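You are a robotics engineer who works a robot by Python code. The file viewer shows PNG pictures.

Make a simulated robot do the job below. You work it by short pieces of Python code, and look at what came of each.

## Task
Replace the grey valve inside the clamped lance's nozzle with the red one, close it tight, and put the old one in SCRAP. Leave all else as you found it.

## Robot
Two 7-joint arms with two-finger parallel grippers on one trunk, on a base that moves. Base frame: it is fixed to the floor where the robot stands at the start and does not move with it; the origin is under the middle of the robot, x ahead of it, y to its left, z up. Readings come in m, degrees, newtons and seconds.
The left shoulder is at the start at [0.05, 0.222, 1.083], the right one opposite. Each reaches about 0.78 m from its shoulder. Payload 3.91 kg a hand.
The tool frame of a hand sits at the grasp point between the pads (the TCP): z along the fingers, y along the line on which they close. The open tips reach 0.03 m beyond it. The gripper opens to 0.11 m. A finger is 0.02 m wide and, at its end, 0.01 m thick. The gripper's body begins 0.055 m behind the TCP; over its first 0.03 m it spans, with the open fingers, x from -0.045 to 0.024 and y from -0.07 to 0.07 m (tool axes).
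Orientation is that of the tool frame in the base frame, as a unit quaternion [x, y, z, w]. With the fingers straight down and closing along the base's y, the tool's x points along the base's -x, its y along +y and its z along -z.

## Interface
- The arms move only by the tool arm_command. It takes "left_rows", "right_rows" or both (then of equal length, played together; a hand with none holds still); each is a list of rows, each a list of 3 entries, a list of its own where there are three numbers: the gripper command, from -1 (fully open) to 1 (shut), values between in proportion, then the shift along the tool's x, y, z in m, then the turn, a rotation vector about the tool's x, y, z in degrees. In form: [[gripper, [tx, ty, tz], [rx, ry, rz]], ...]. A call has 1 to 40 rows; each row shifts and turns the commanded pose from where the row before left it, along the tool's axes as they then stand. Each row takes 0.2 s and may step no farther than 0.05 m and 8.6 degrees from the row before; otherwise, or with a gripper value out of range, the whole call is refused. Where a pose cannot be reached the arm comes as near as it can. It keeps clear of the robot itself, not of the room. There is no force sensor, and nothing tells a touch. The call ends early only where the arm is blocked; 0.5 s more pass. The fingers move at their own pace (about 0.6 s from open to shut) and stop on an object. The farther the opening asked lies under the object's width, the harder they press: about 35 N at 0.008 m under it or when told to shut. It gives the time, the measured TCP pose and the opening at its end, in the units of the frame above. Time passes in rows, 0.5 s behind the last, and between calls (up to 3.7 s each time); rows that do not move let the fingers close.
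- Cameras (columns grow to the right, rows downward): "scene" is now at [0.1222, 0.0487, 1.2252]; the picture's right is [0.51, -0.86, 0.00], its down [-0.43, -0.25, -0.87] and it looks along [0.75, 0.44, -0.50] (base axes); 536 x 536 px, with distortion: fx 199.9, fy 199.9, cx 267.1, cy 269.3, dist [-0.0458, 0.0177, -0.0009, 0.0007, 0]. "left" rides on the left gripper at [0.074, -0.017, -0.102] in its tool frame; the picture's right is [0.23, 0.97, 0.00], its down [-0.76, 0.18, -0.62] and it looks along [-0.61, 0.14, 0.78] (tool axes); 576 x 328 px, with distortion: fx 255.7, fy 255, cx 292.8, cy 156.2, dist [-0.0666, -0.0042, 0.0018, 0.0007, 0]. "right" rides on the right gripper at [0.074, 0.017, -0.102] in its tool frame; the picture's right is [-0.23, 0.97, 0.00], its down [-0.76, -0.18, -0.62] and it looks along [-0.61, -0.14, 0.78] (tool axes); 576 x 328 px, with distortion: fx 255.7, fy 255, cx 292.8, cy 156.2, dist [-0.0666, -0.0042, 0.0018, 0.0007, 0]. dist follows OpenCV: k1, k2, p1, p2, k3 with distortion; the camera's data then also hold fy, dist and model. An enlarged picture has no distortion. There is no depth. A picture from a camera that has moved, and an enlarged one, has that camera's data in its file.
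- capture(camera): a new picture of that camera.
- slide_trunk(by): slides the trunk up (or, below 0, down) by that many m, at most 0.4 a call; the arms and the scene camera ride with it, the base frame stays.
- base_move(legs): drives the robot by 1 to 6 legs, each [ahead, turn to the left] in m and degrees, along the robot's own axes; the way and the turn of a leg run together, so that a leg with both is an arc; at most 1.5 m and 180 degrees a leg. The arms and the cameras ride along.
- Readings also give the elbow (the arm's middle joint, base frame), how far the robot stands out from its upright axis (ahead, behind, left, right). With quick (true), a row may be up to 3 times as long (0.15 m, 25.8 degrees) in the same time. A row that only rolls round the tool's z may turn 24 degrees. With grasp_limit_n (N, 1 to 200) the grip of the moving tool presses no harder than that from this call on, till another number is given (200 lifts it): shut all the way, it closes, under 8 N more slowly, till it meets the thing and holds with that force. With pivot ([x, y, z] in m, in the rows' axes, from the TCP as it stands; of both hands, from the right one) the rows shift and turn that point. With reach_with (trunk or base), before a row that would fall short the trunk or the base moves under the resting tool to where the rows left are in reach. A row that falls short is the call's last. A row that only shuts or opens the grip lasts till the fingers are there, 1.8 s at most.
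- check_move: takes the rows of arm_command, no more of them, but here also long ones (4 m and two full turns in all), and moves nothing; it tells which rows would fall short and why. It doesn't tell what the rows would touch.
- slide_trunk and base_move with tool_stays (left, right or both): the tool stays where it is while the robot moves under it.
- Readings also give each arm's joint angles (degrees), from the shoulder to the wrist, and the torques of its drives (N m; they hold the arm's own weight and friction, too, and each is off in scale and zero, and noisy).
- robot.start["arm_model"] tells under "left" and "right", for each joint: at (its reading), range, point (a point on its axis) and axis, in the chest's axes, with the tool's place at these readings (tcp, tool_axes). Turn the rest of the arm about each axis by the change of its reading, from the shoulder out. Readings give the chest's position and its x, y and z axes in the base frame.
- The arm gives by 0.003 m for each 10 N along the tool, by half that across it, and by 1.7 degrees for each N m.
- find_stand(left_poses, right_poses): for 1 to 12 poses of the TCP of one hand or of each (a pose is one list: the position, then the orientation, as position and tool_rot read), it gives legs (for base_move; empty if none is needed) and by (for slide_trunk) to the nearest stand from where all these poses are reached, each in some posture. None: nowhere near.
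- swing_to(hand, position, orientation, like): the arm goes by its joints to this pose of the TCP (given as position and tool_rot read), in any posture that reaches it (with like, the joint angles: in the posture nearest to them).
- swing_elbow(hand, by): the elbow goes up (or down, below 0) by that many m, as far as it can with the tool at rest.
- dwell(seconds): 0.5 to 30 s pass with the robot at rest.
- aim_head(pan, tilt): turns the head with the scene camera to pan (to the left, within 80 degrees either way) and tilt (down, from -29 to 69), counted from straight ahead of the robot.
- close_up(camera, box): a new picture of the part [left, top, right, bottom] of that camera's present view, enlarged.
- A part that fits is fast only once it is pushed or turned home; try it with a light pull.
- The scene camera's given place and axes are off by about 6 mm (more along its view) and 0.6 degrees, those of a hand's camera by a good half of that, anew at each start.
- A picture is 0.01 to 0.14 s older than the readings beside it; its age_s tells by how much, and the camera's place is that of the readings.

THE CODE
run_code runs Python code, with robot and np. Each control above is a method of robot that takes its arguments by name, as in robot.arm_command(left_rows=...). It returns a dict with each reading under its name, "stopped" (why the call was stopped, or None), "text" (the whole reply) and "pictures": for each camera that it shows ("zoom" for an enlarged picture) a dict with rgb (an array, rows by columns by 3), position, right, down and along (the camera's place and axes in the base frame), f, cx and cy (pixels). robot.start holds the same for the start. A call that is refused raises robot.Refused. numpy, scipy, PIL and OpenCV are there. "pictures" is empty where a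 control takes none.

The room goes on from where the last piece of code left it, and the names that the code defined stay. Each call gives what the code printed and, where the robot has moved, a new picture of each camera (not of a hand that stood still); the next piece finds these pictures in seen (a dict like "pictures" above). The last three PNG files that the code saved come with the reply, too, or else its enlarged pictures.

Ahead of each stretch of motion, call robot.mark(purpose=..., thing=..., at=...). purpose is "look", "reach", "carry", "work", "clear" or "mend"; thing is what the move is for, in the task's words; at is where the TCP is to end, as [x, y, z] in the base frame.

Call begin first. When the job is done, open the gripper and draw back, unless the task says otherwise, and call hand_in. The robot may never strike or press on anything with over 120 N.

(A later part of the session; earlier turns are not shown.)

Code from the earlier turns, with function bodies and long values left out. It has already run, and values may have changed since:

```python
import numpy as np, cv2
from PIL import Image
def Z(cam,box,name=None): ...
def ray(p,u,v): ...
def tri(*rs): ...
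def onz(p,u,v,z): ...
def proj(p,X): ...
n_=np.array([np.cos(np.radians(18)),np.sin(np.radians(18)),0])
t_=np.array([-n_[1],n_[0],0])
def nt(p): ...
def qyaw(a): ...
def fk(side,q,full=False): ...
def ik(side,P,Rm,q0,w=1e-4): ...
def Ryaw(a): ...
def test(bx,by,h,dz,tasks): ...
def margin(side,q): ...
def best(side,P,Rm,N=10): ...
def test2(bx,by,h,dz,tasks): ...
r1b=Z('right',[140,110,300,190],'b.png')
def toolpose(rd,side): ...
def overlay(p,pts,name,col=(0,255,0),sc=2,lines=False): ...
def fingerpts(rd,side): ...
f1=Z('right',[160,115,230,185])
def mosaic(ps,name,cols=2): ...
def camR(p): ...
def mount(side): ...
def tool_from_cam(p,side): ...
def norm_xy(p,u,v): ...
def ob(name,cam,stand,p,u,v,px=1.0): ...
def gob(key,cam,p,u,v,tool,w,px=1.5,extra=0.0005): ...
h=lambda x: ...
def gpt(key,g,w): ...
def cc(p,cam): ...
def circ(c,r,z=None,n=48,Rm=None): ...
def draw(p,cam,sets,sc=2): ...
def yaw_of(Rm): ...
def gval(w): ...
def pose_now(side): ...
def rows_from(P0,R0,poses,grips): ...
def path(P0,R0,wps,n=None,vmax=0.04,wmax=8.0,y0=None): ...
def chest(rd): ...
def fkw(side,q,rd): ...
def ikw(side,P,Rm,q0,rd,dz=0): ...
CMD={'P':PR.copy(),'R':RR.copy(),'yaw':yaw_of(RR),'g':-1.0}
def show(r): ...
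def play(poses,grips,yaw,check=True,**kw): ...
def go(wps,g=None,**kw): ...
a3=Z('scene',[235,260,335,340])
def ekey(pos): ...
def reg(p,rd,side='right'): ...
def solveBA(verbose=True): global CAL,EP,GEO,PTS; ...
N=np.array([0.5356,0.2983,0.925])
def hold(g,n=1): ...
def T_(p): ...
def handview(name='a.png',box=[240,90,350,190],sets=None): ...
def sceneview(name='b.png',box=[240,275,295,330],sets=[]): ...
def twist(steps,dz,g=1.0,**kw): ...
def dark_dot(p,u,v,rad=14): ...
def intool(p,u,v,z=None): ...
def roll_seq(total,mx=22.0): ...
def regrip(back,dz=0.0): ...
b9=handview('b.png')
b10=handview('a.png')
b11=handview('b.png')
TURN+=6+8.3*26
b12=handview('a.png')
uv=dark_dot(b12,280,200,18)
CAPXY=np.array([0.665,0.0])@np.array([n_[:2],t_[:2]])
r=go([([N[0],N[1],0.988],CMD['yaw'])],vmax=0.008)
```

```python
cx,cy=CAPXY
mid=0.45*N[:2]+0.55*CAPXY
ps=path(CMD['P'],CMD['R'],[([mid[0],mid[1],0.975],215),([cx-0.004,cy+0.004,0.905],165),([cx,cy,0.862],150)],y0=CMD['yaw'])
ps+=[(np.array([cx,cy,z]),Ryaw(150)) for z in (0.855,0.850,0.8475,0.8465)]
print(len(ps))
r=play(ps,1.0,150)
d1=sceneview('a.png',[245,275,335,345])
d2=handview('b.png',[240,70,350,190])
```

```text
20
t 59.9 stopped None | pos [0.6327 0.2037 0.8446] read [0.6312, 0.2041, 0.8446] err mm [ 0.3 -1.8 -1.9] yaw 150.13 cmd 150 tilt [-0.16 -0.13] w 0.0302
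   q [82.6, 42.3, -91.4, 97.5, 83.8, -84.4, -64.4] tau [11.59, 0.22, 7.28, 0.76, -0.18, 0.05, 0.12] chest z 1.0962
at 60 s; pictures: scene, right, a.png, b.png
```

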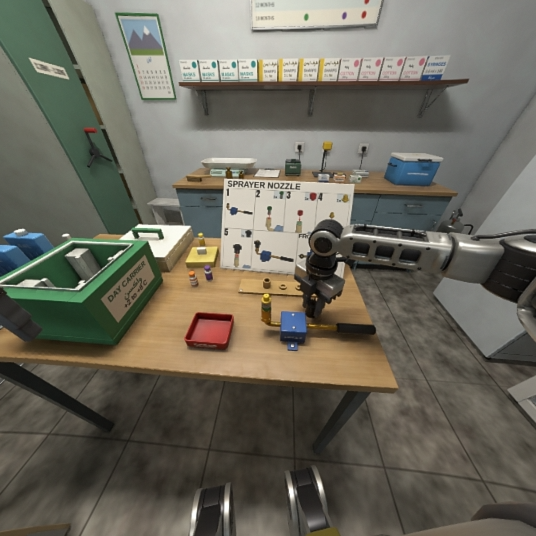

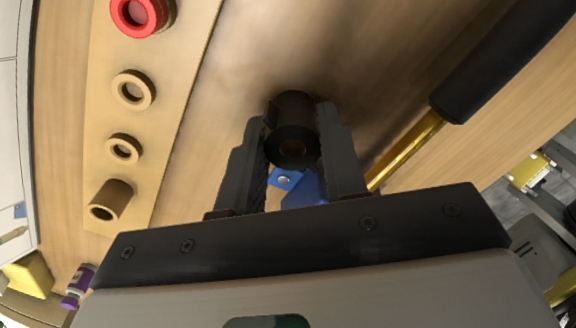

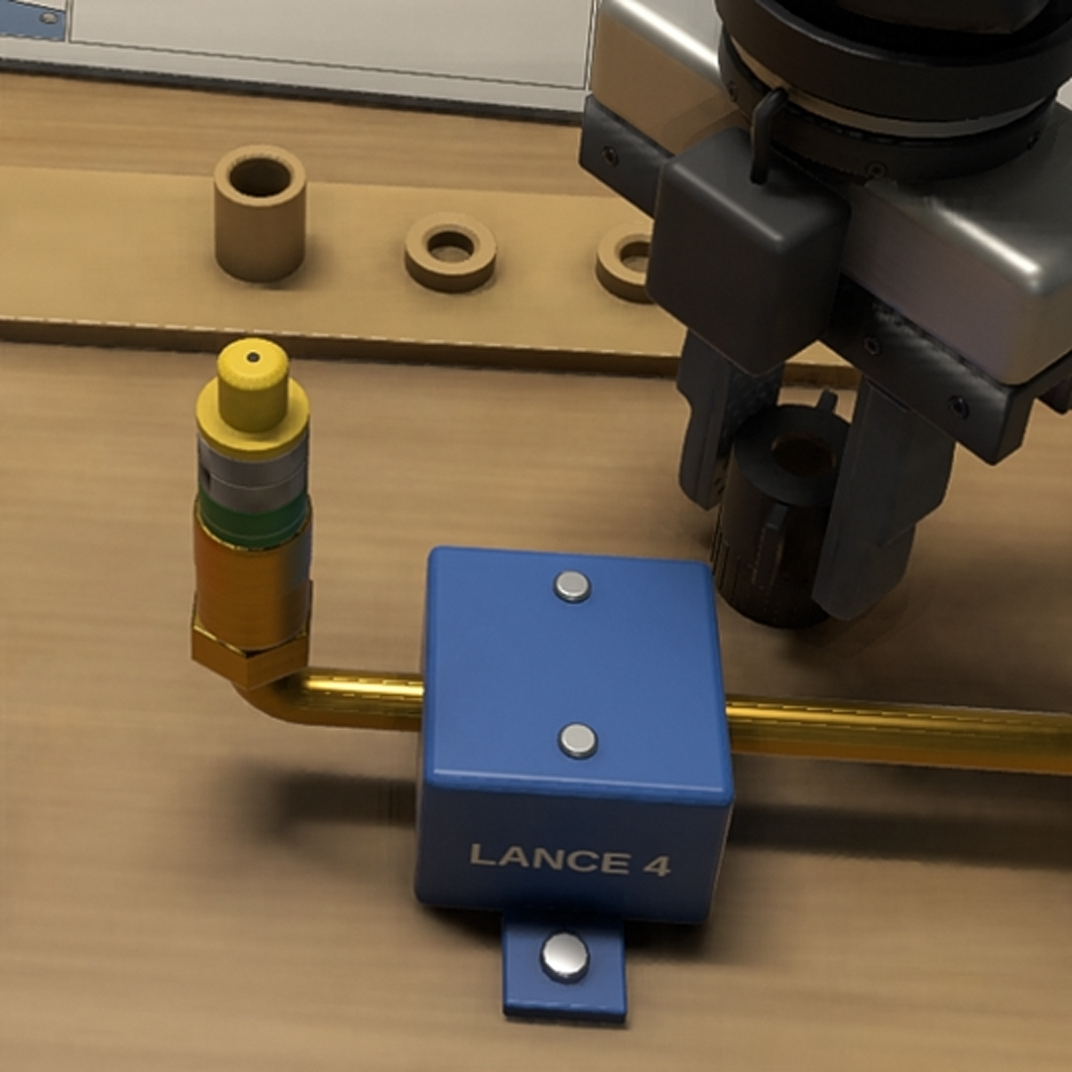

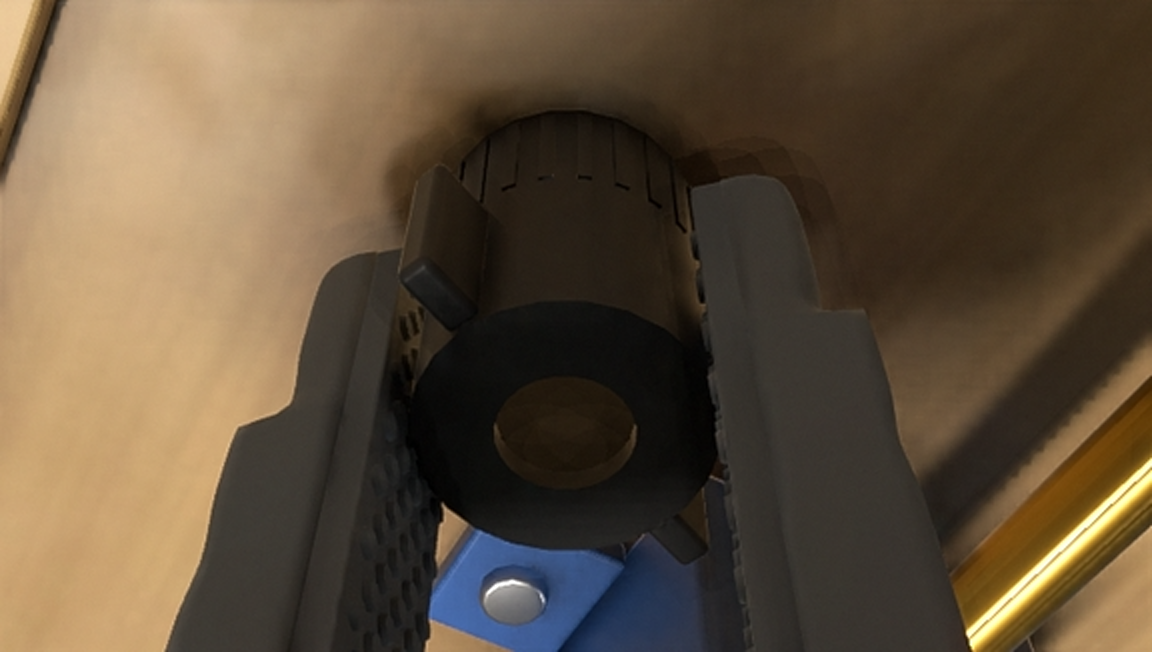

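```python
e1=Z('right',[95,0,175,115]);e2=Z('right',[80,120,160,230]);e3=Z('right',[260,160,310,200])
reg(e1,r)
im=[draw(p,'right',[[PTS[k] for k in ('red','sockA','sockB','tall')],circ(PTS['sockB'],0.011),circ(PTS['sockA'],0.011),circ(PTS['red'],0.0105),circ(PTS['tall'],0.011)]) for p in (e1,e2)]
Image.fromarray(im[0]).save('a.png');Image.fromarray(im[1]).save('b.png')
s=Z('scene',[250,287,284,321])
o,d=ray(cc(d1,'scene'),h(253),h(357));print('tip ray at z .925',o+d*(0.925-o[2])/d[2])
Ns=o+d*(0.925-o[2])/d[2]
Image.fromarray(draw(s,'scene',[circ(Ns,0.0065,0.9235),circ(Ns,0.0105,0.911),circ(Ns,0.0105,0.908),circ(Ns,0.0105,0.893),circ(Ns,0.0105,0.883)])).save('c.png')
```

```text
tip ray at z .925 [0.5355 0.2987 0.925 ]
at 60 s; pictures: a.png, b.png, c.png
```

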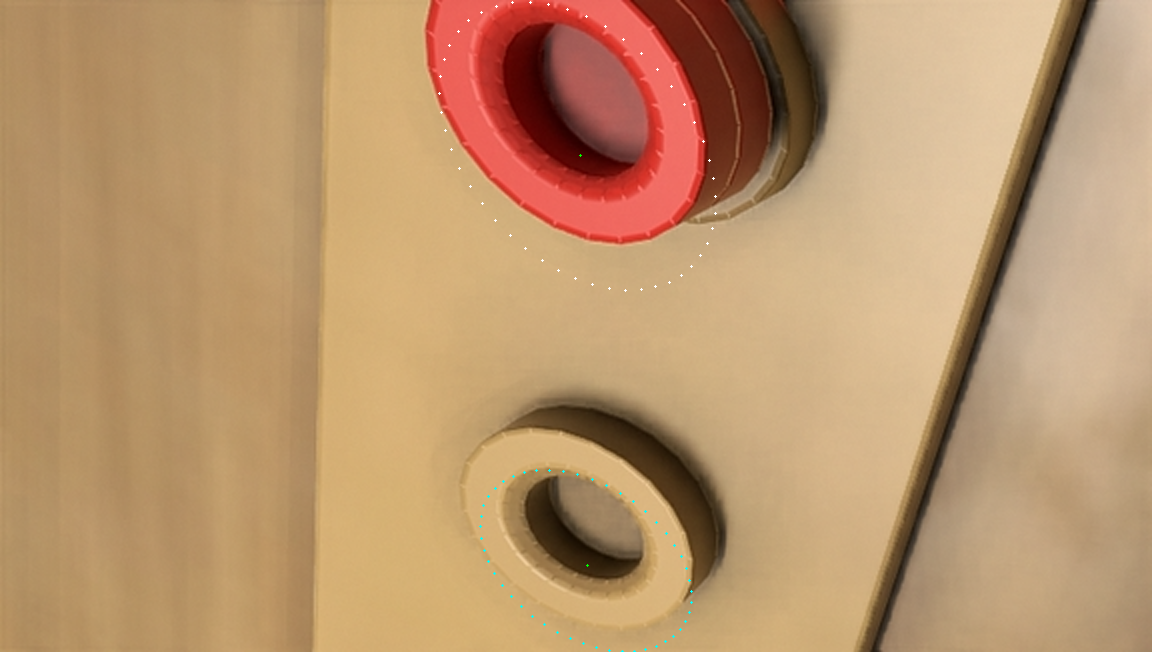

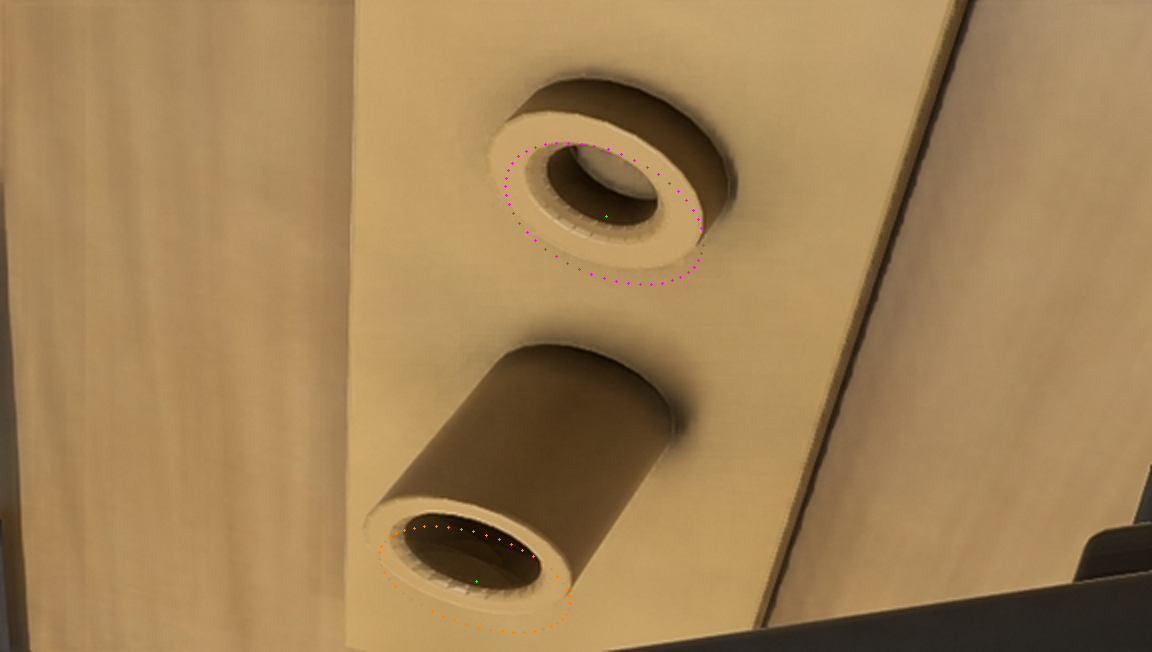

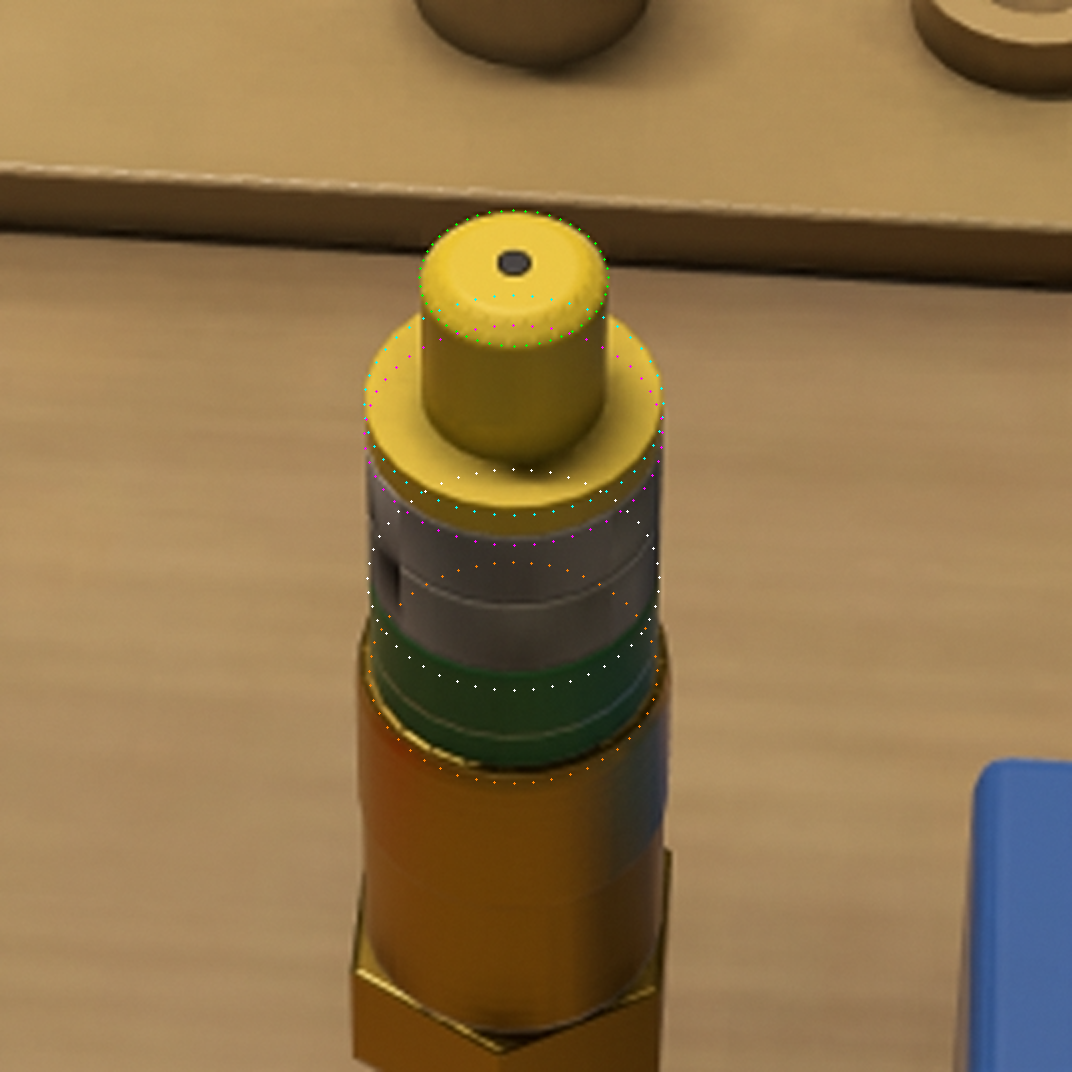

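```python
for nm,p,u,v in [('red',e1,567,101),('sockB',e1,577,528),('sockA',e2,597,191),('tall',e2,468,556)]: ob(nm,'right',1,p,h(u),h(v),1.5)
for nm,u,v in [('tip',253,357),('near',577,739),('far',572,584),('flange',565,955),('sockA',451,243),('tall',261,174)]: ob(nm,'scene',1,d1,h(u),h(v))
solveBA()
print(nt(PTS['tall']),nt(PTS['sockA']),nt(PTS['sockB']),nt(PTS['red']))
```

```text
scene [-0.654  -0.3254 -8.7799] [ 0.0973  0.2874 -0.0694]
left [ 2.3193 -2.0592 10.6968] [0.1747 0.0786 0.1158]
right [ 0.3562 -3.8006 -5.3599] [-0.2926 -0.1856 -0.2559]
odo [-0.0004 -0.0004  0.0004] geo [ 0.0097  0.0008  0.0299  0.0231 -0.0641  0.0459  0.0252]
far [0.5738 0.2421 0.8438] [0.5 0.5 1. ]
flange [0.5156 0.2235 0.8064] [0.5 0.5 1. ]
near [0.5376 0.2305 0.8439] [0.5 0.5 1. ]
rackL [0.6359 0.423  0.8072] [1.1 0.9 1.5]
rackR [0.7555 0.1972 0.8061] [3.2 0.8 2.8]
red [0.727  0.2121 0.8267] [0.7 0.6 1.2]
sockA [0.6959 0.308  0.8125] [0.6 0.6 1.1]
sockB [0.7117 0.2601 0.8122] [0.6 0.6 1.1]
tall [0.6807 0.3554 0.8334] [0.6 0.6 1. ]
tip [0.5358 0.298  0.9242] [0.4 0.4 0.9]
  ep (np.float64(0.2609), np.float64(0.3421), np.float64(1.1117)) [-0.4 -0.  -0.3] [-0.4 -0.4 -0. ] [0.03 0.07 0.01]
  ep (np.float64(0.3267), np.float64(0.0723), np.float64(1.1772)) [-0.8 -0.3  0.4] [-1.3 -0.3  0.7] [-0.05 -0.03 -0.02]
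  ep (np.float64(0.3881), np.float64(0.3587), np.float64(1.1769)) [ 0.3 -0.6  0.1] [ 0.3 -0.5  0.4] [0.02 0.   0.01]
  ep (np.float64(0.5068), np.float64(0.3697), np.float64(1.0739)) [ 0.9 -0.7  0.1] [ 0.7 -1.4  0.2] [-0.   -0.04  0.01]
  ep (np.float64(0.6882), np.float64(0.1525), np.float64(0.9463)) [-0.9  0.5  0.1] [-1.5  0.4 -0. ] [0.02 0.01 0.01]
rms 0.40581236681132954
  big sockA right [-1.6631  2.271 ]
[0.7572 0.1276 0.8334] [0.757  0.0779 0.8125] [0.7572 0.0274 0.8122] [ 0.7569 -0.0229  0.8267]
at 60 s; pictures: none, as the robot has not moved
```

```python
CAPCMD=CMD['P'].copy()
robot.mark(purpose='clear',thing='nozzle cap',at=[cx,cy,0.90])
ps=[(CMD['P']-[0,0,0.0007],CMD['R']),(CMD['P']-[0,0,0.0007],CMD['R'])]
r=play(ps,[1.0,gval(0.056)],150)
robot.mark(purpose='reach',thing='yellow nozzle tip',at=[N[0],N[1],0.9435])
mid=0.5*N[:2]+0.5*CAPXY
ps=path(CMD['P'],CMD['R'],[([cx,cy,0.885],150),([cx-0.008,cy+0.008,0.945],125),([mid[0],mid[1],0.985],75),([N[0]+0.004,N[1]-0.004,0.982],32),([N[0],N[1],0.964],24)],y0=150)
gs=[gval(0.056)]*8+[gval(0.032)]*(len(ps)-8);print(len(ps))
r=play(ps,gs,24)
f1_=sceneview('a.png',[245,275,335,345])
f2_=handview('b.png',[250,70,340,160],sets=lambda P,Rm:[[PTS['tip']],[P+Rm@[0,0,z] for z in (0.03,0.035,0.04,0.045)]])
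```

```text
t 60.6 stopped None | pos [0.6318 0.2043 0.8419] read [0.6314, 0.2045, 0.8441] err mm [-0.7 -1.1 -3.9] yaw 150.16 cmd 150 tilt [-0.1  -0.11] w 0.0564
   q [82.4, 42.3, -91.5, 97.4, 83.7, -84.3, -64.4] tau [11.07, 0.11, 6.86, -0.1, -0.07, 0.03, 0.08] chest z 1.0962
22
t 65.4 stopped None | pos [0.5351 0.2986 0.9622] read [0.5357, 0.2988, 0.9632] err mm [-0.5  0.3 -1.8] yaw 24.23 cmd 24 tilt [ 0.09 -0.01] w 0.0322
   q [97.6, 23.9, -87.5, 98.0, 97.5, -94.5, 80.5] tau [12.04, 0.84, 7.46, -0.68, 0.06, -0.01, 0.12] chest z 1.0892
at 65 s; pictures: scene, right, a.png, b.png
```

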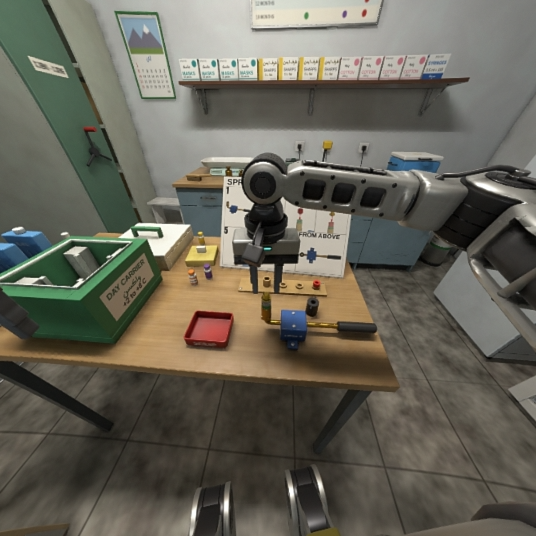

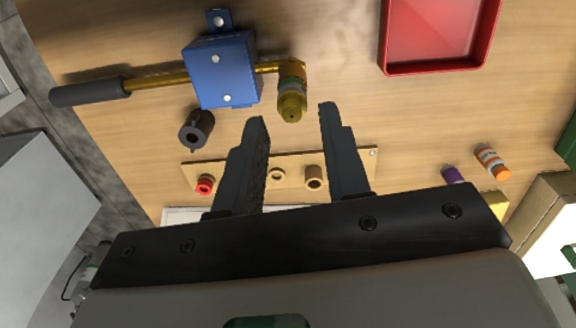

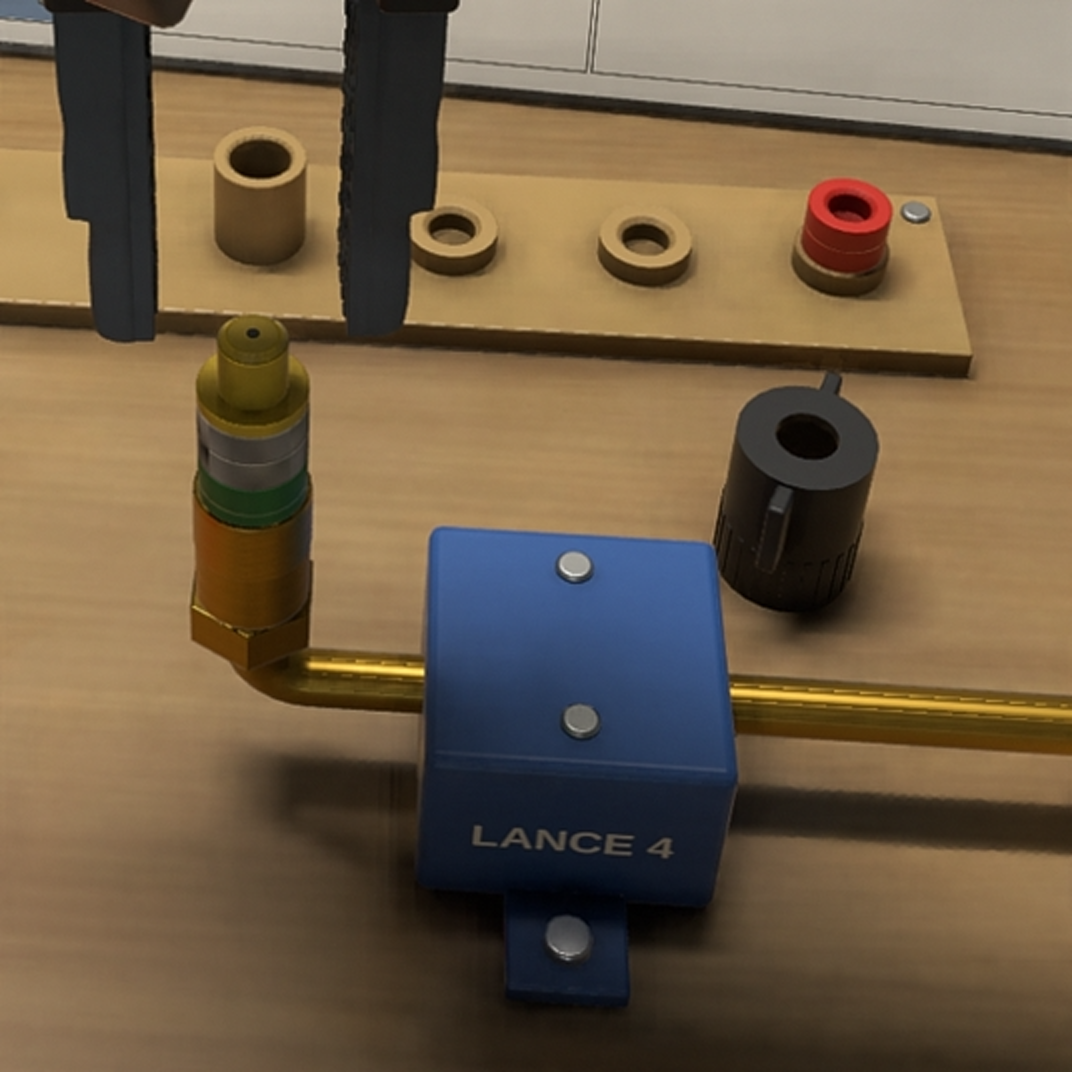

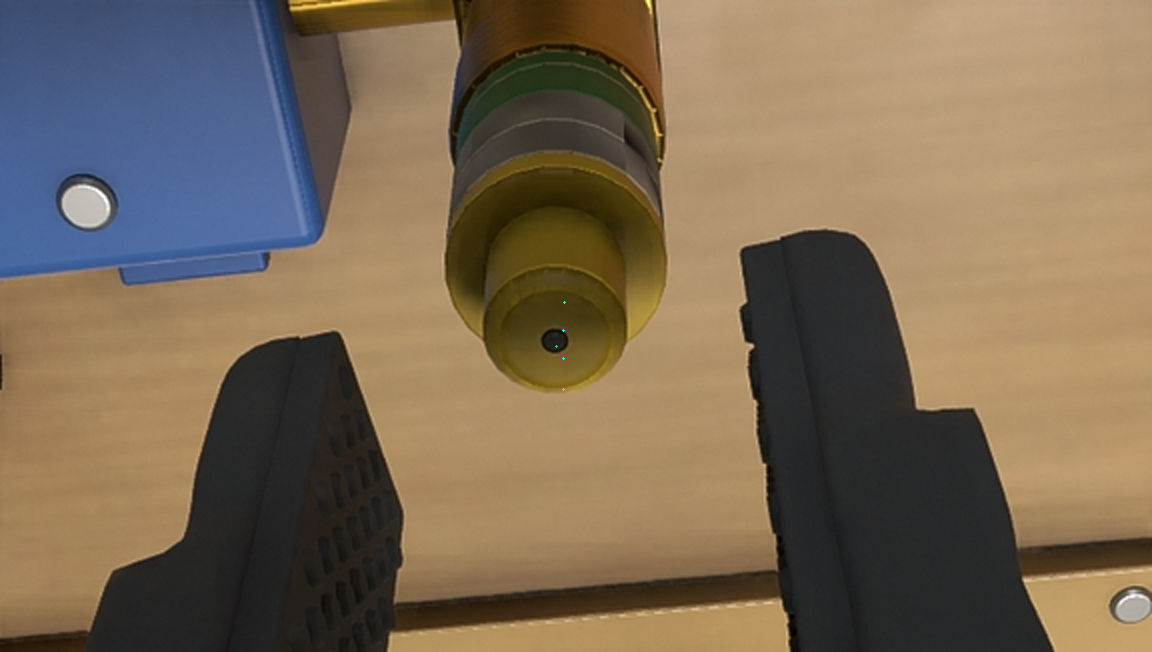

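```python
uv=dark_dot(f2_,277,170);v=intool(f2_,*uv);print(v*1000)
def shift_tool(d): return CMD['P']+CMD['R']@np.array(d)
tgt=shift_tool([v[0],v[1]+0.0001,v[2]-0.0187]);print(tgt)
ps=path(CMD['P'],CMD['R'],[(tgt,24)],y0=24,vmax=0.007)
r=play(ps+[ps[-1]],[gval(0.032)]*len(ps)+[1.0],24,grasp_limit_n=25)
TIPCMD=CMD['P'].copy()
g1_=sceneview('a.png',[245,275,290,320])
g2_=handview('b.png',[250,70,340,160])
uv=dark_dot(g2_,281,235,25);print(uv,intool(g2_,*uv)*1000)
```

```text
[ 0.1921 -0.774  38.0745]
[0.5357 0.2976 0.9446]
t 67.5 stopped None | pos [0.5369 0.2969 0.9434] read [0.5351, 0.2971, 0.9431] err mm [ 1.2 -0.7 -1.2] yaw 24.28 cmd 24 tilt [ 0.11 -0.  ] w 0.0117
   q [97.1, 24.5, -89.9, 98.8, 96.7, -92.0, 80.5] tau [11.86, 0.11, 7.21, -0.76, -0.08, 0.05, 0.08] chest z 1.0864
(np.float64(280.48979591836735), np.float64(234.94557823129253)) [ 0.0162 -0.068  17.6223]
at 68 s; pictures: scene, right, a.png, b.png
```

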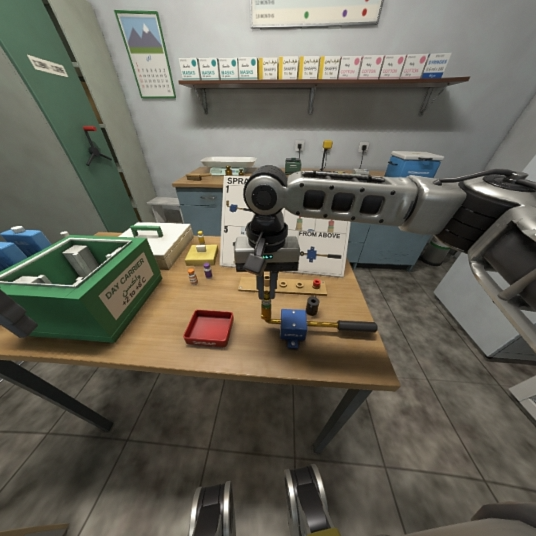

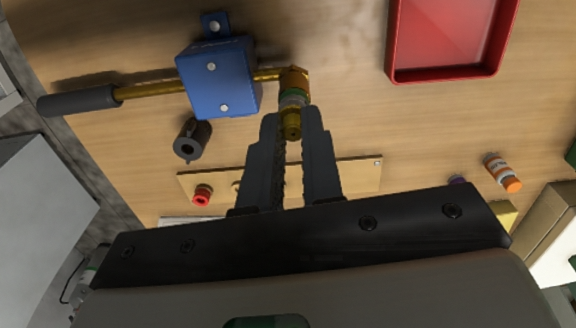

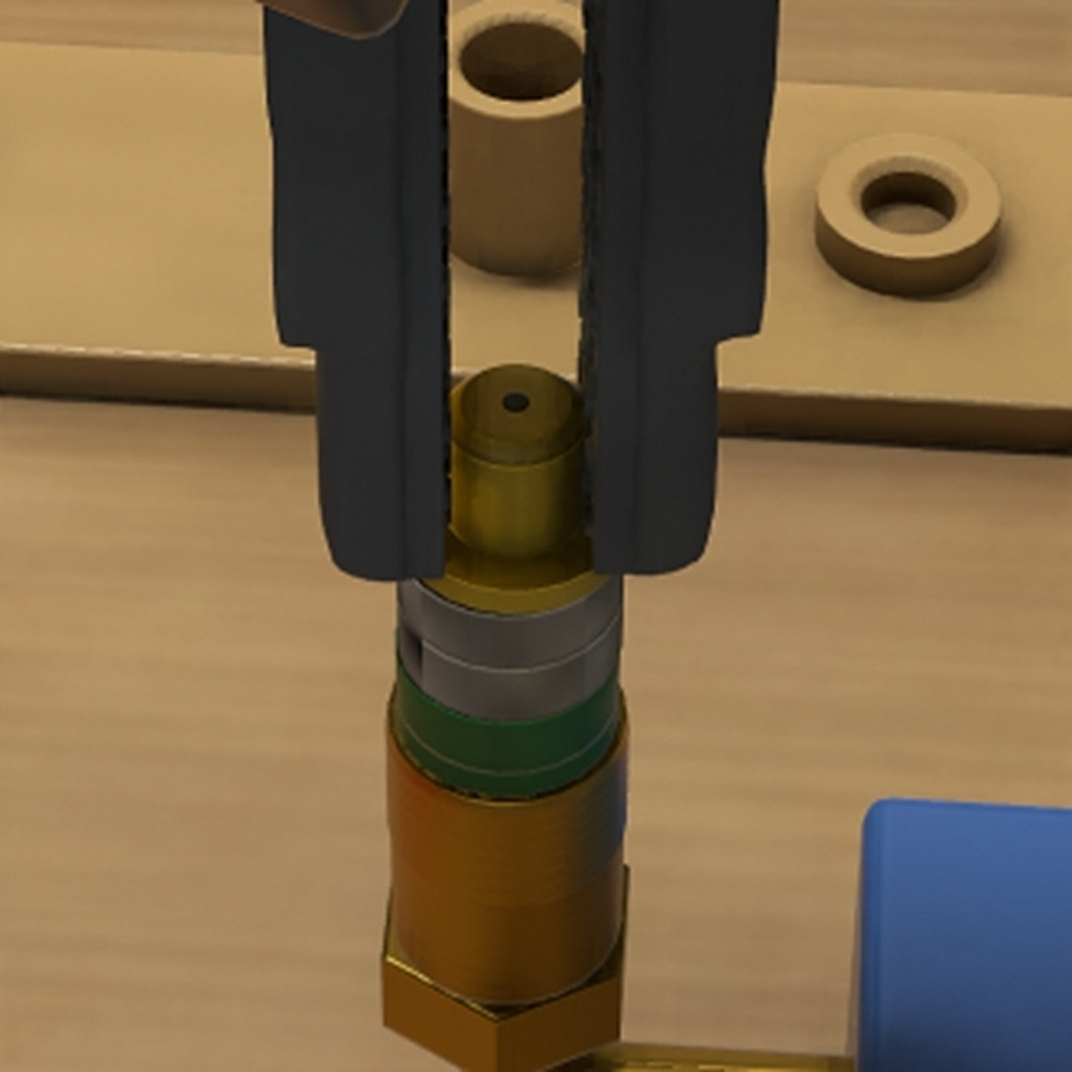

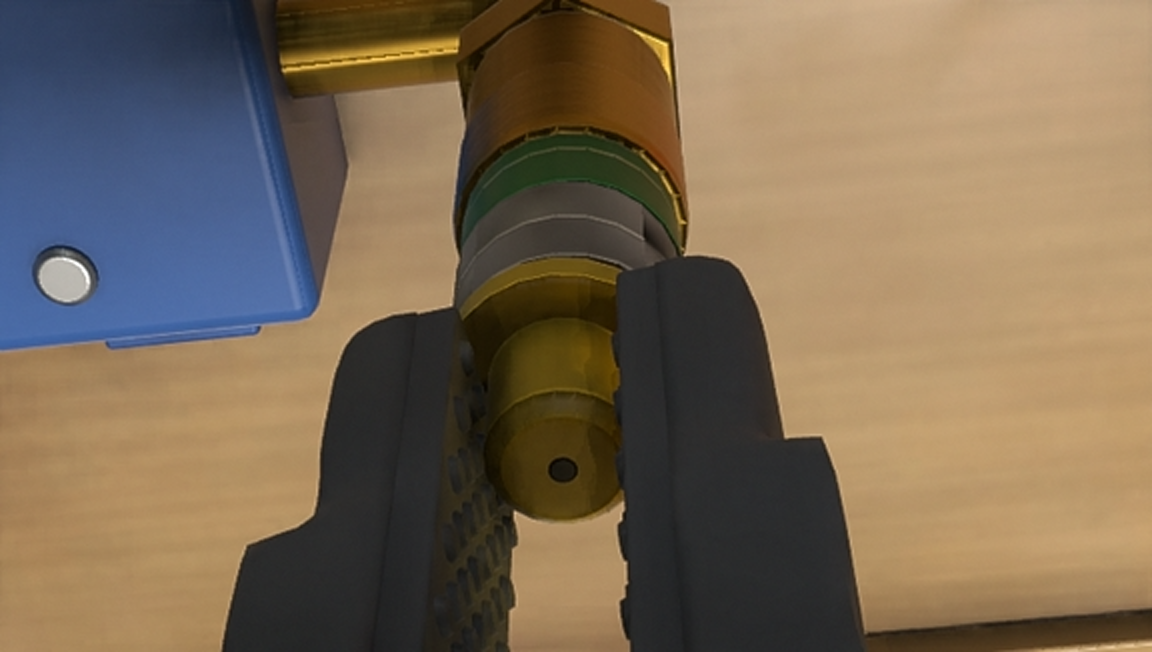

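```python
SB=PTS['sockB'].copy()
robot.mark(purpose='carry',thing='yellow nozzle tip',at=[SB[0],SB[1],0.846])
r=go([(CMD['P']+[0,0,0.028],24)],vmax=0.005)
h1=sceneview('a.png',[245,275,290,320])
def tipmodel(P,Rm,x=0,y=0,z=0.0176):
    f=lambda r_,dz:circ(P+Rm@[x,y,z+dz],r_,Rm=Rm)
    return [f(0.0065,0.0015),f(0.0105,0.013),f(0.0105,0.016),f(0.005,0.021)]
h2=handview('b.png',[250,70,340,160],sets=tipmodel)
uv=dark_dot(h2,281,235,25);print(uv,intool(h2,*uv)*1000)
```

```text
t 69.0 stopped None | pos [0.5351 0.2973 0.9703] read [0.5353, 0.2961, 0.9706] err mm [-0.5 -0.3 -2.3] yaw 24.25 cmd 24 tilt [-0.06  0.1 ] w 0.0117
   q [99.5, 24.1, -87.7, 97.7, 99.4, -94.9, 80.2] tau [12.15, -0.6, 7.54, -1.39, 0.08, -0.09, 0.05] chest z 1.0863
(np.float64(291.9021739130435), np.float64(229.8695652173913)) [-0.3697  1.7168 19.0437]
at 69 s; pictures: scene, right, a.png, b.png
```

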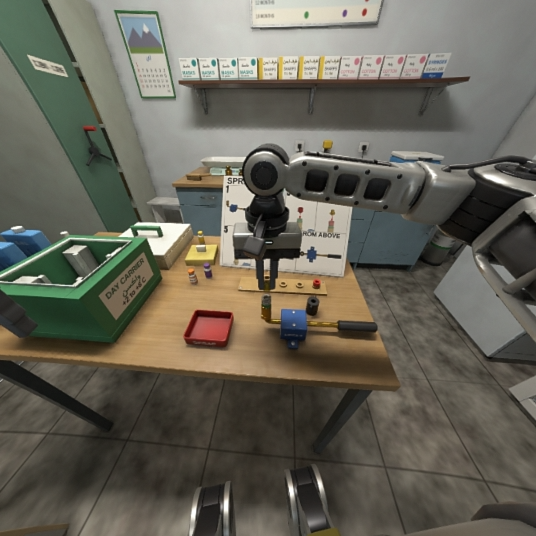

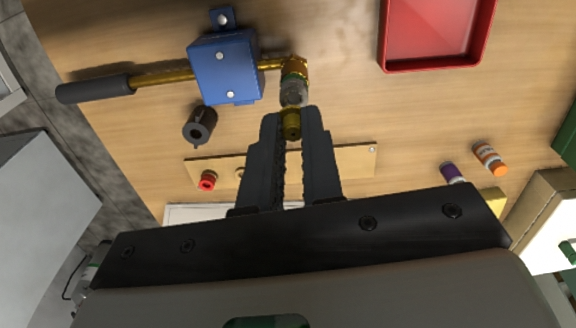

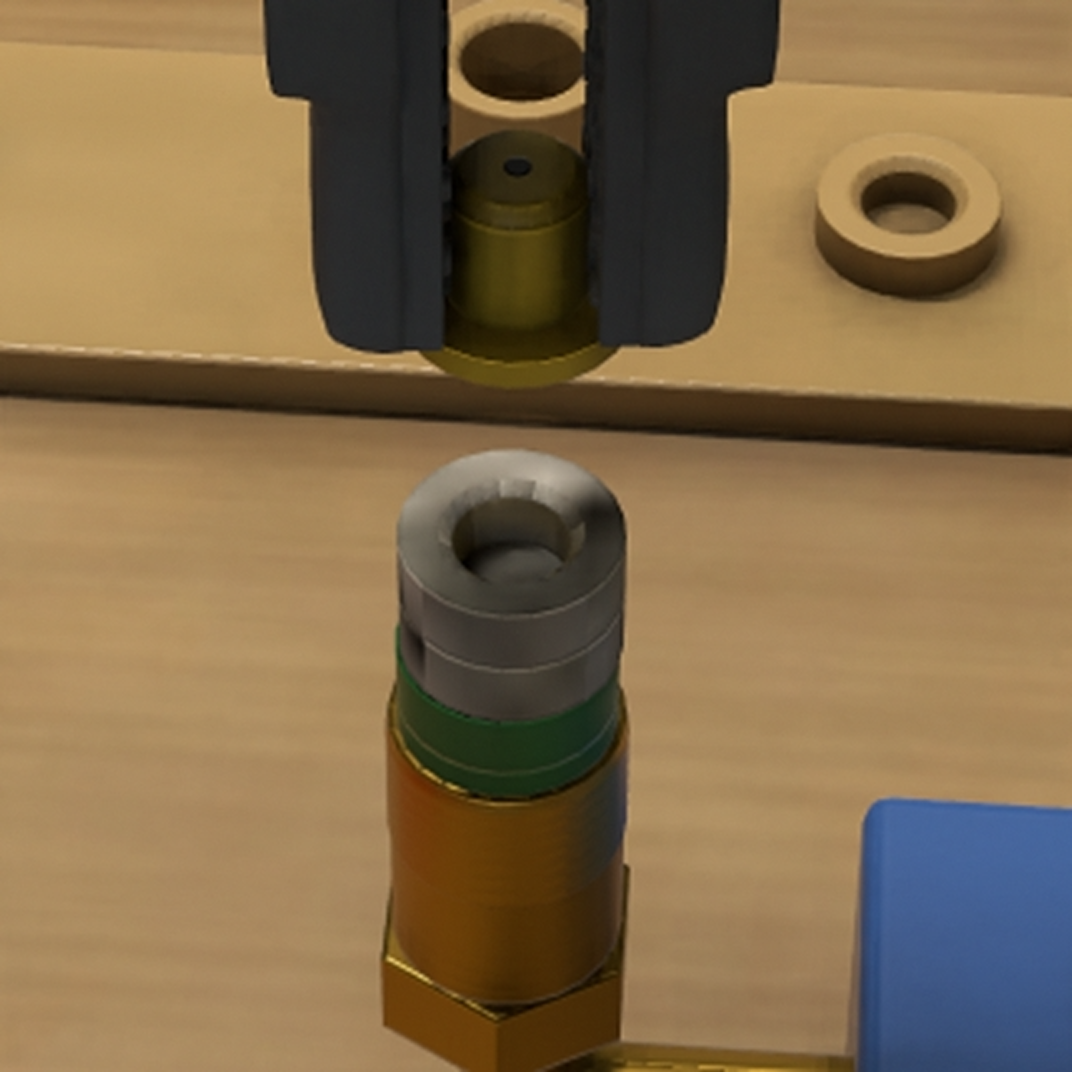

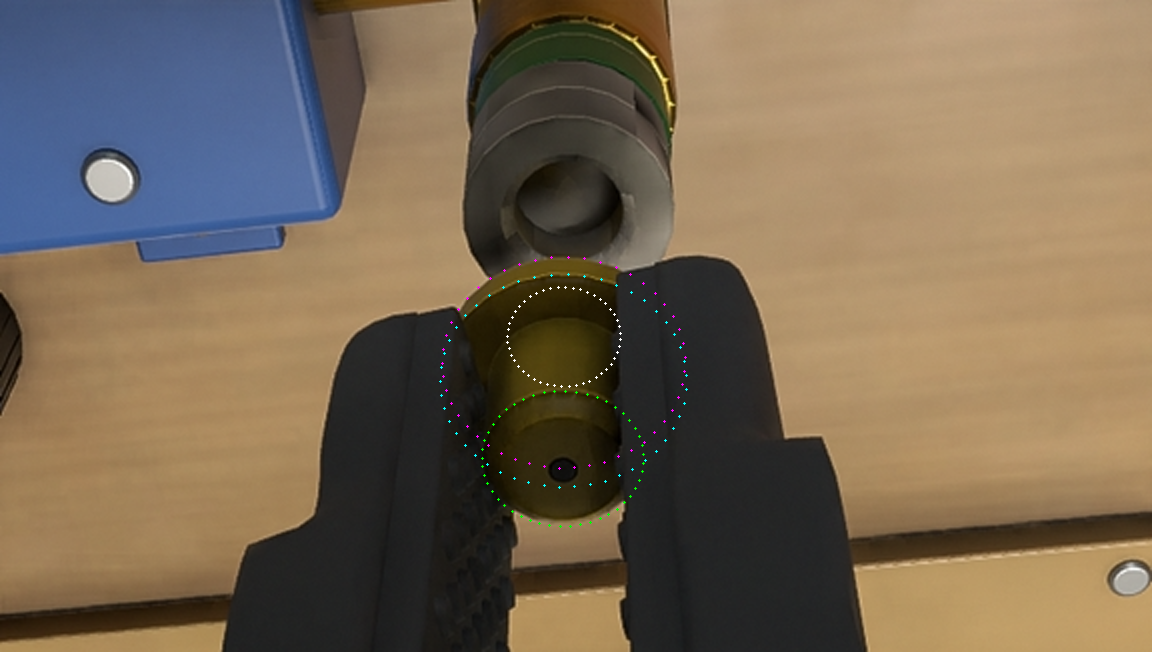

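```python
print('card foot',nt(onz(cc(d1,'scene'),h(300),h(98),0.80)))
OFF=np.array([0.0004,0.0006,0.0017])   # command minus reached
hov=np.r_[SB[:2],0.860]+OFF
r=go([([0.5*(N[0]+SB[0]),0.5*(N[1]+SB[1]),0.962],21),([hov[0]-0.008,hov[1]+0.002,0.90],18),(hov,18)],vmax=0.035)
i1=sceneview('a.png',[275,255,325,305])
i2=handview('b.png',[250,60,340,150],sets=lambda P,Rm:[circ(SB,0.0115),circ(P+Rm@[0,0,0.0475],0.0115,Rm=Rm)])
```

```text
card foot [0.8301 0.1211 0.8   ]
t 71.1 stopped None | pos [0.711  0.2604 0.8598] read [0.7115, 0.2597, 0.8606] err mm [-1.1 -0.3 -1.9] yaw 18.37 cmd 18 tilt [-0.14  0.08] w 0.0117
   q [89.2, 27.8, -95.2, 67.3, 91.7, -84.5, 51.4] tau [14.11, -0.1, 6.93, -0.24, -0.05, 0.06, 0.07] chest z 1.0837
at 71 s; pictures: scene, right, a.png, b.png
```

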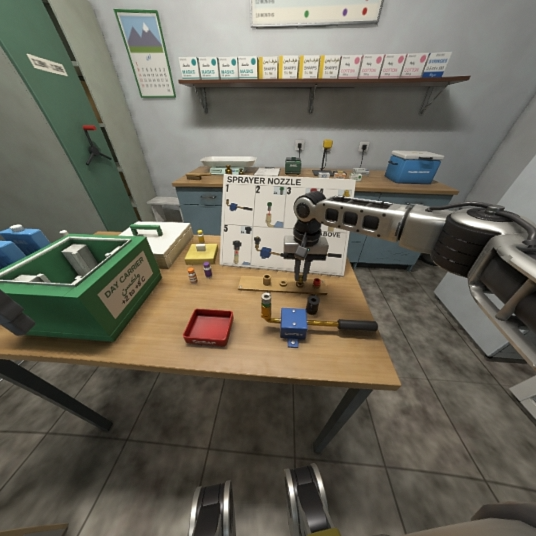

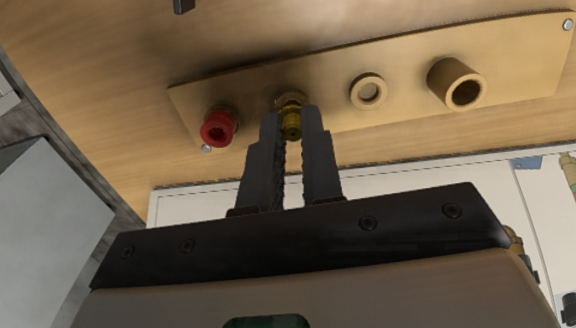

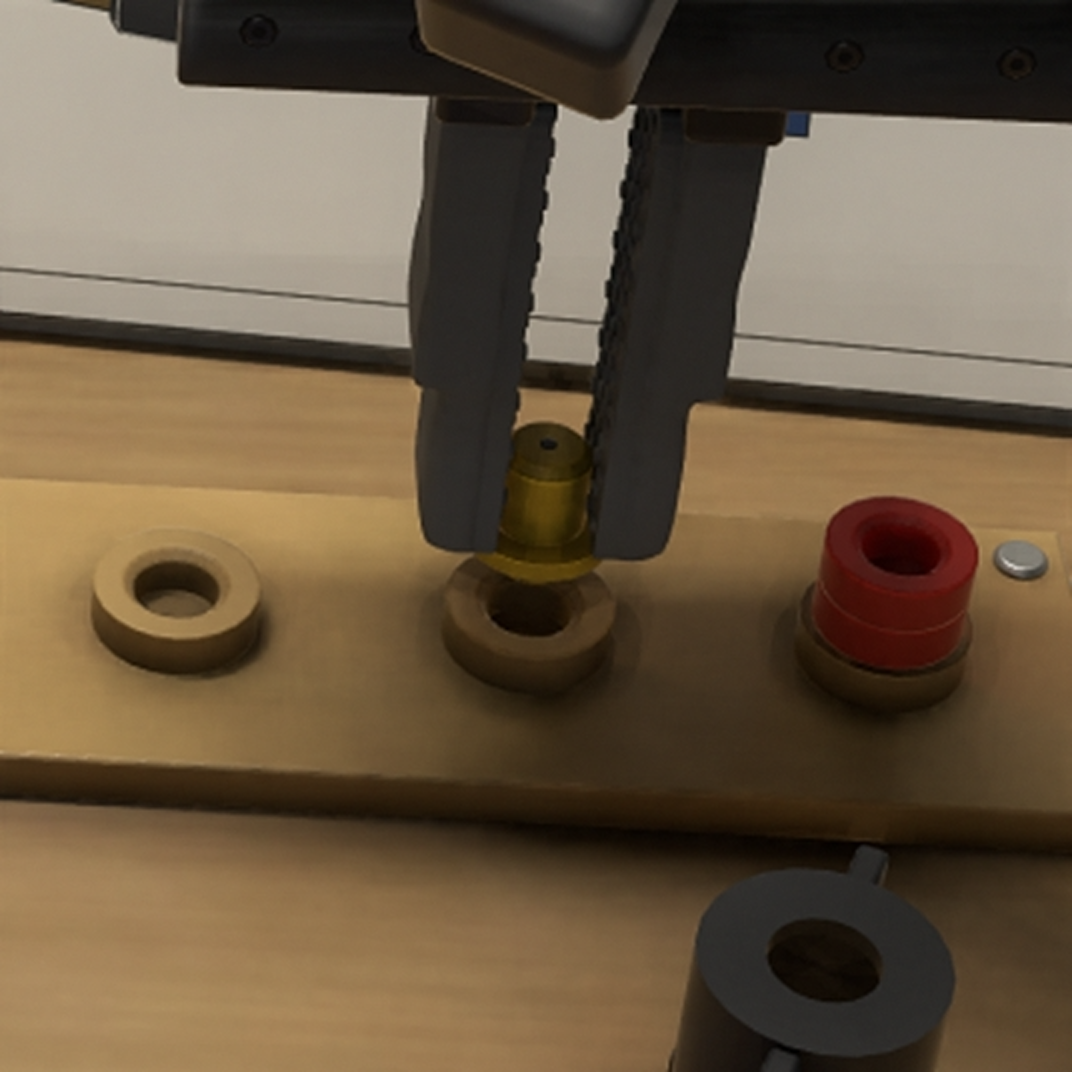

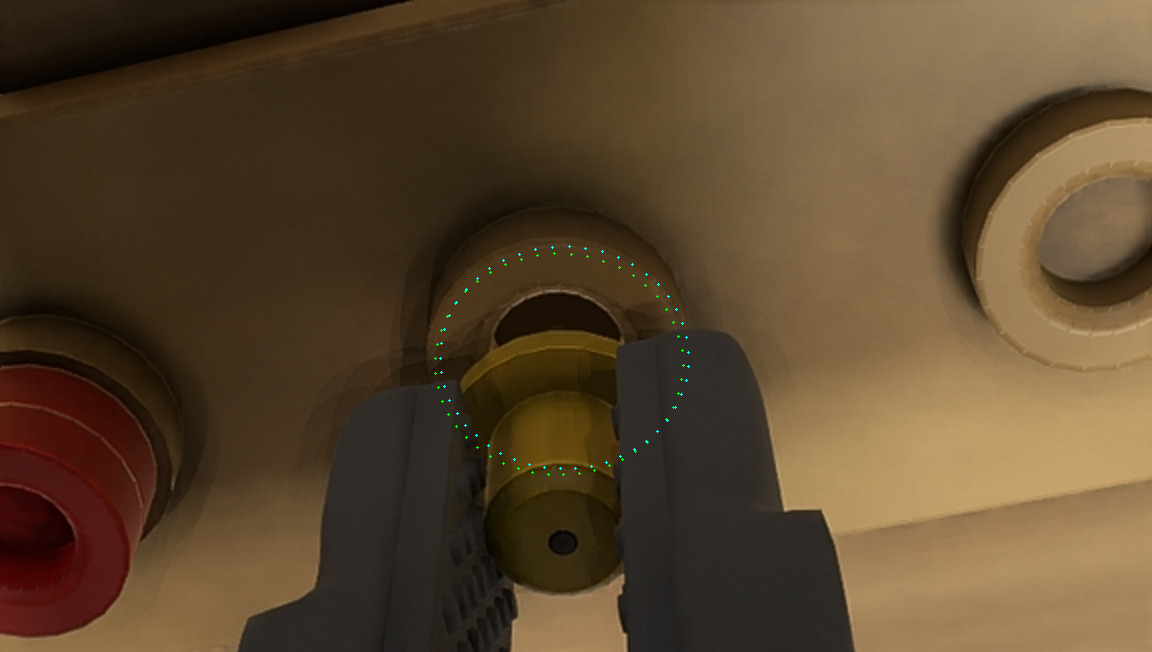

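```python
j1=Z('right',[190,95,250,160]);j2=Z('right',[338,60,398,120]);j3=Z('right',[425,55,495,120]);j4=Z('right',[262,80,322,125])
def ovl(p,sets):
    return draw(p,'right',sets,sc=1)
mosaic([j1,j2,j3,j4],'a.png')
print(j1['rgb'].shape)
```

```text
(326, 576, 3)
at 71 s; pictures: a.png
```

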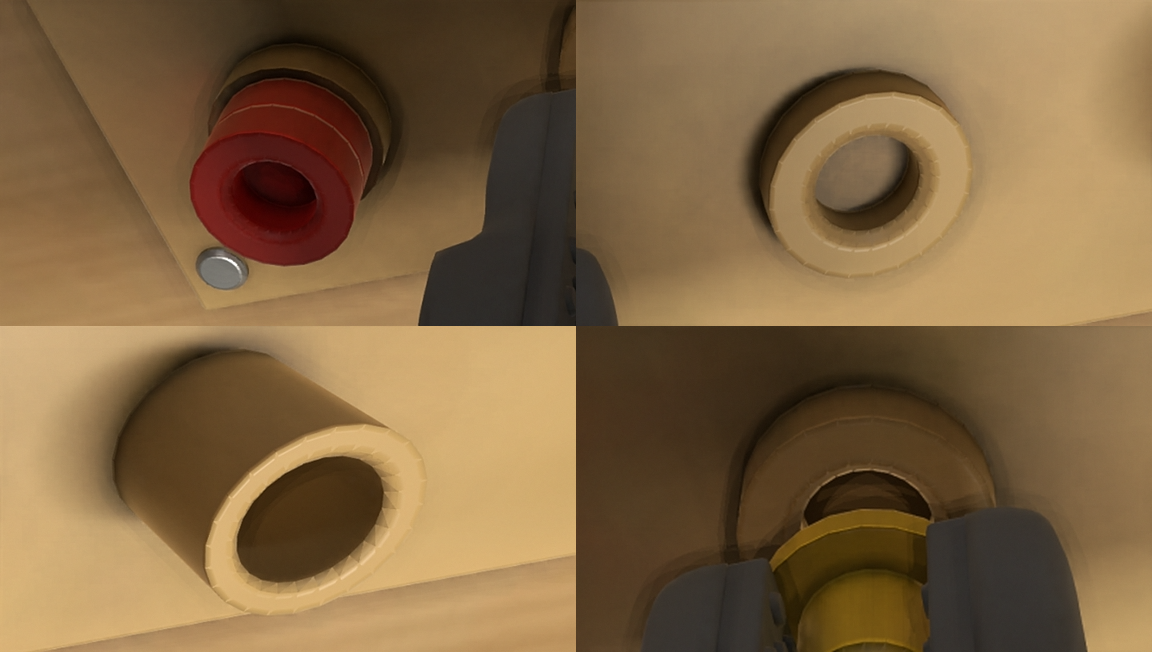

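```python
def fitcirc(p,pts,z):
    Q=np.array([intool(p,u,v,z) for u,v in pts])[:,:2]
    A=np.c_[2*Q,np.ones(len(Q))];s=np.linalg.lstsq(A,(Q**2).sum(1),rcond=None)[0]
    rr=np.sqrt(s[2]+s[:2]@s[:2]);return np.round(np.r_[s[:2],rr,np.std(np.linalg.norm(Q-s[:2],axis=1))]*1000,2)
def rim(p,c0,r0,z,sign=0,ang=None,search=0.0012,ch=None):
    """edge points near a circle (tool frame), by the strongest radial gradient"""
    P,Rm=T_(p);q=cc(p,'right');img=cv2.GaussianBlur(p['rgb'].astype(np.float32),(0,0),0.8);pts=[]
    for a in np.radians(ang if ang is not None else np.arange(0,360,10)):
        rs=r0+np.linspace(-search,search,49)
        X=P+np.c_[c0[0]+rs*np.cos(a),c0[1]+rs*np.sin(a),np.full(49,z)]@Rm.T
        uv=proj(q,X).astype(np.float32)
        val=cv2.remap(img,uv[None,:,0],uv[None,:,1],cv2.INTER_LINEAR)[0]
        g=np.linalg.norm(val[4:]-val[:-4],axis=1);pts.append(uv[2+np.argmax(g)])
    return pts
for zs in (0.0475,0.0485):
    print('z',zs)
    print(' red ',fitcirc(j1,[(191,187),(205,151),(247,131),(300,139),(340,170),(355,212),(340,248),(298,265),(240,254),(203,222)],zs-0.014))
    print(' sockA',fitcirc(j2,[(u-576,v) for u,v in [(770,205),(787,151),(833,107),(895,92),(948,113),(972,165),(955,220),(905,264),(850,277),(792,256)]],zs))
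    print(' tall',fitcirc(j3,[(u,v-326) for u,v in [(205,555),(228,495),(290,443),(360,424),(410,441),(427,483),(402,545),(340,596),(270,615),(222,598)]],zs-0.021))
    print(' sockB hole',fitcirc(j4,[(u-576,v-326) for u,v in [(803,510),(815,488),(838,474),(865,469),(895,475),(920,492),(932,513)]],zs))
reg(j1,r)
print(T_(j1)[0],r['right_position'])
```

```text
z 0.0475
 red  [  0.57 -50.91  10.64   0.05]
 sockA [-0.07 50.03 11.95  0.07]
 tall [ 0.06 99.96 11.99  0.04]
 sockB hole [ 1.04 -0.42  6.27  0.06]
z 0.0485
 red  [ -0.01 -51.42  10.72   0.05]
 sockA [-0.6  50.24 12.03  0.07]
 tall [ -0.55 100.58  12.08   0.04]
 sockB hole [ 0.52 -0.54  6.31  0.06]
[0.711  0.2604 0.8598] [0.7115, 0.2597, 0.8606]
at 71 s; pictures: none, as the robot has not moved
```

```python
tgt=shift_tool([0.0003,-0.0003,0.0141])
r=go([(shift_tool([0.0003,-0.0003,0.005]),18),(tgt,18)],vmax=0.0035)
SBCMD=CMD['P'].copy()
k1=sceneview('a.png',[283,265,318,300])
k2=handview('b.png',[250,70,340,160],sets=tipmodel)
k3=Z('right',[345,70,405,130])
pts=rim(k3,(0,0.0503),0.012,0.0336,search=0.0009);print(fitcirc(k3,pts,0.0336),fitcirc(k3,pts,0.0346))
```

```text
t 72.3 stopped None | pos [0.7116 0.2604 0.8492] read [0.7112, 0.2596, 0.8492] err mm [-0.4  0.1  1.6] yaw 18.17 cmd 18 tilt [-0.02  0.14] w 0.0117
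   q [87.9, 27.7, -95.3, 66.9, 90.9, -83.4, 51.4] tau [11.81, -0.65, 5.27, -0.58, -0.05, 0.25, 0.0] chest z 1.0838
[ 0.46 50.09 12.05  0.5 ] [-0.12 50.32 12.13  0.5 ]
at 72 s; pictures: scene, right, a.png, b.png
```

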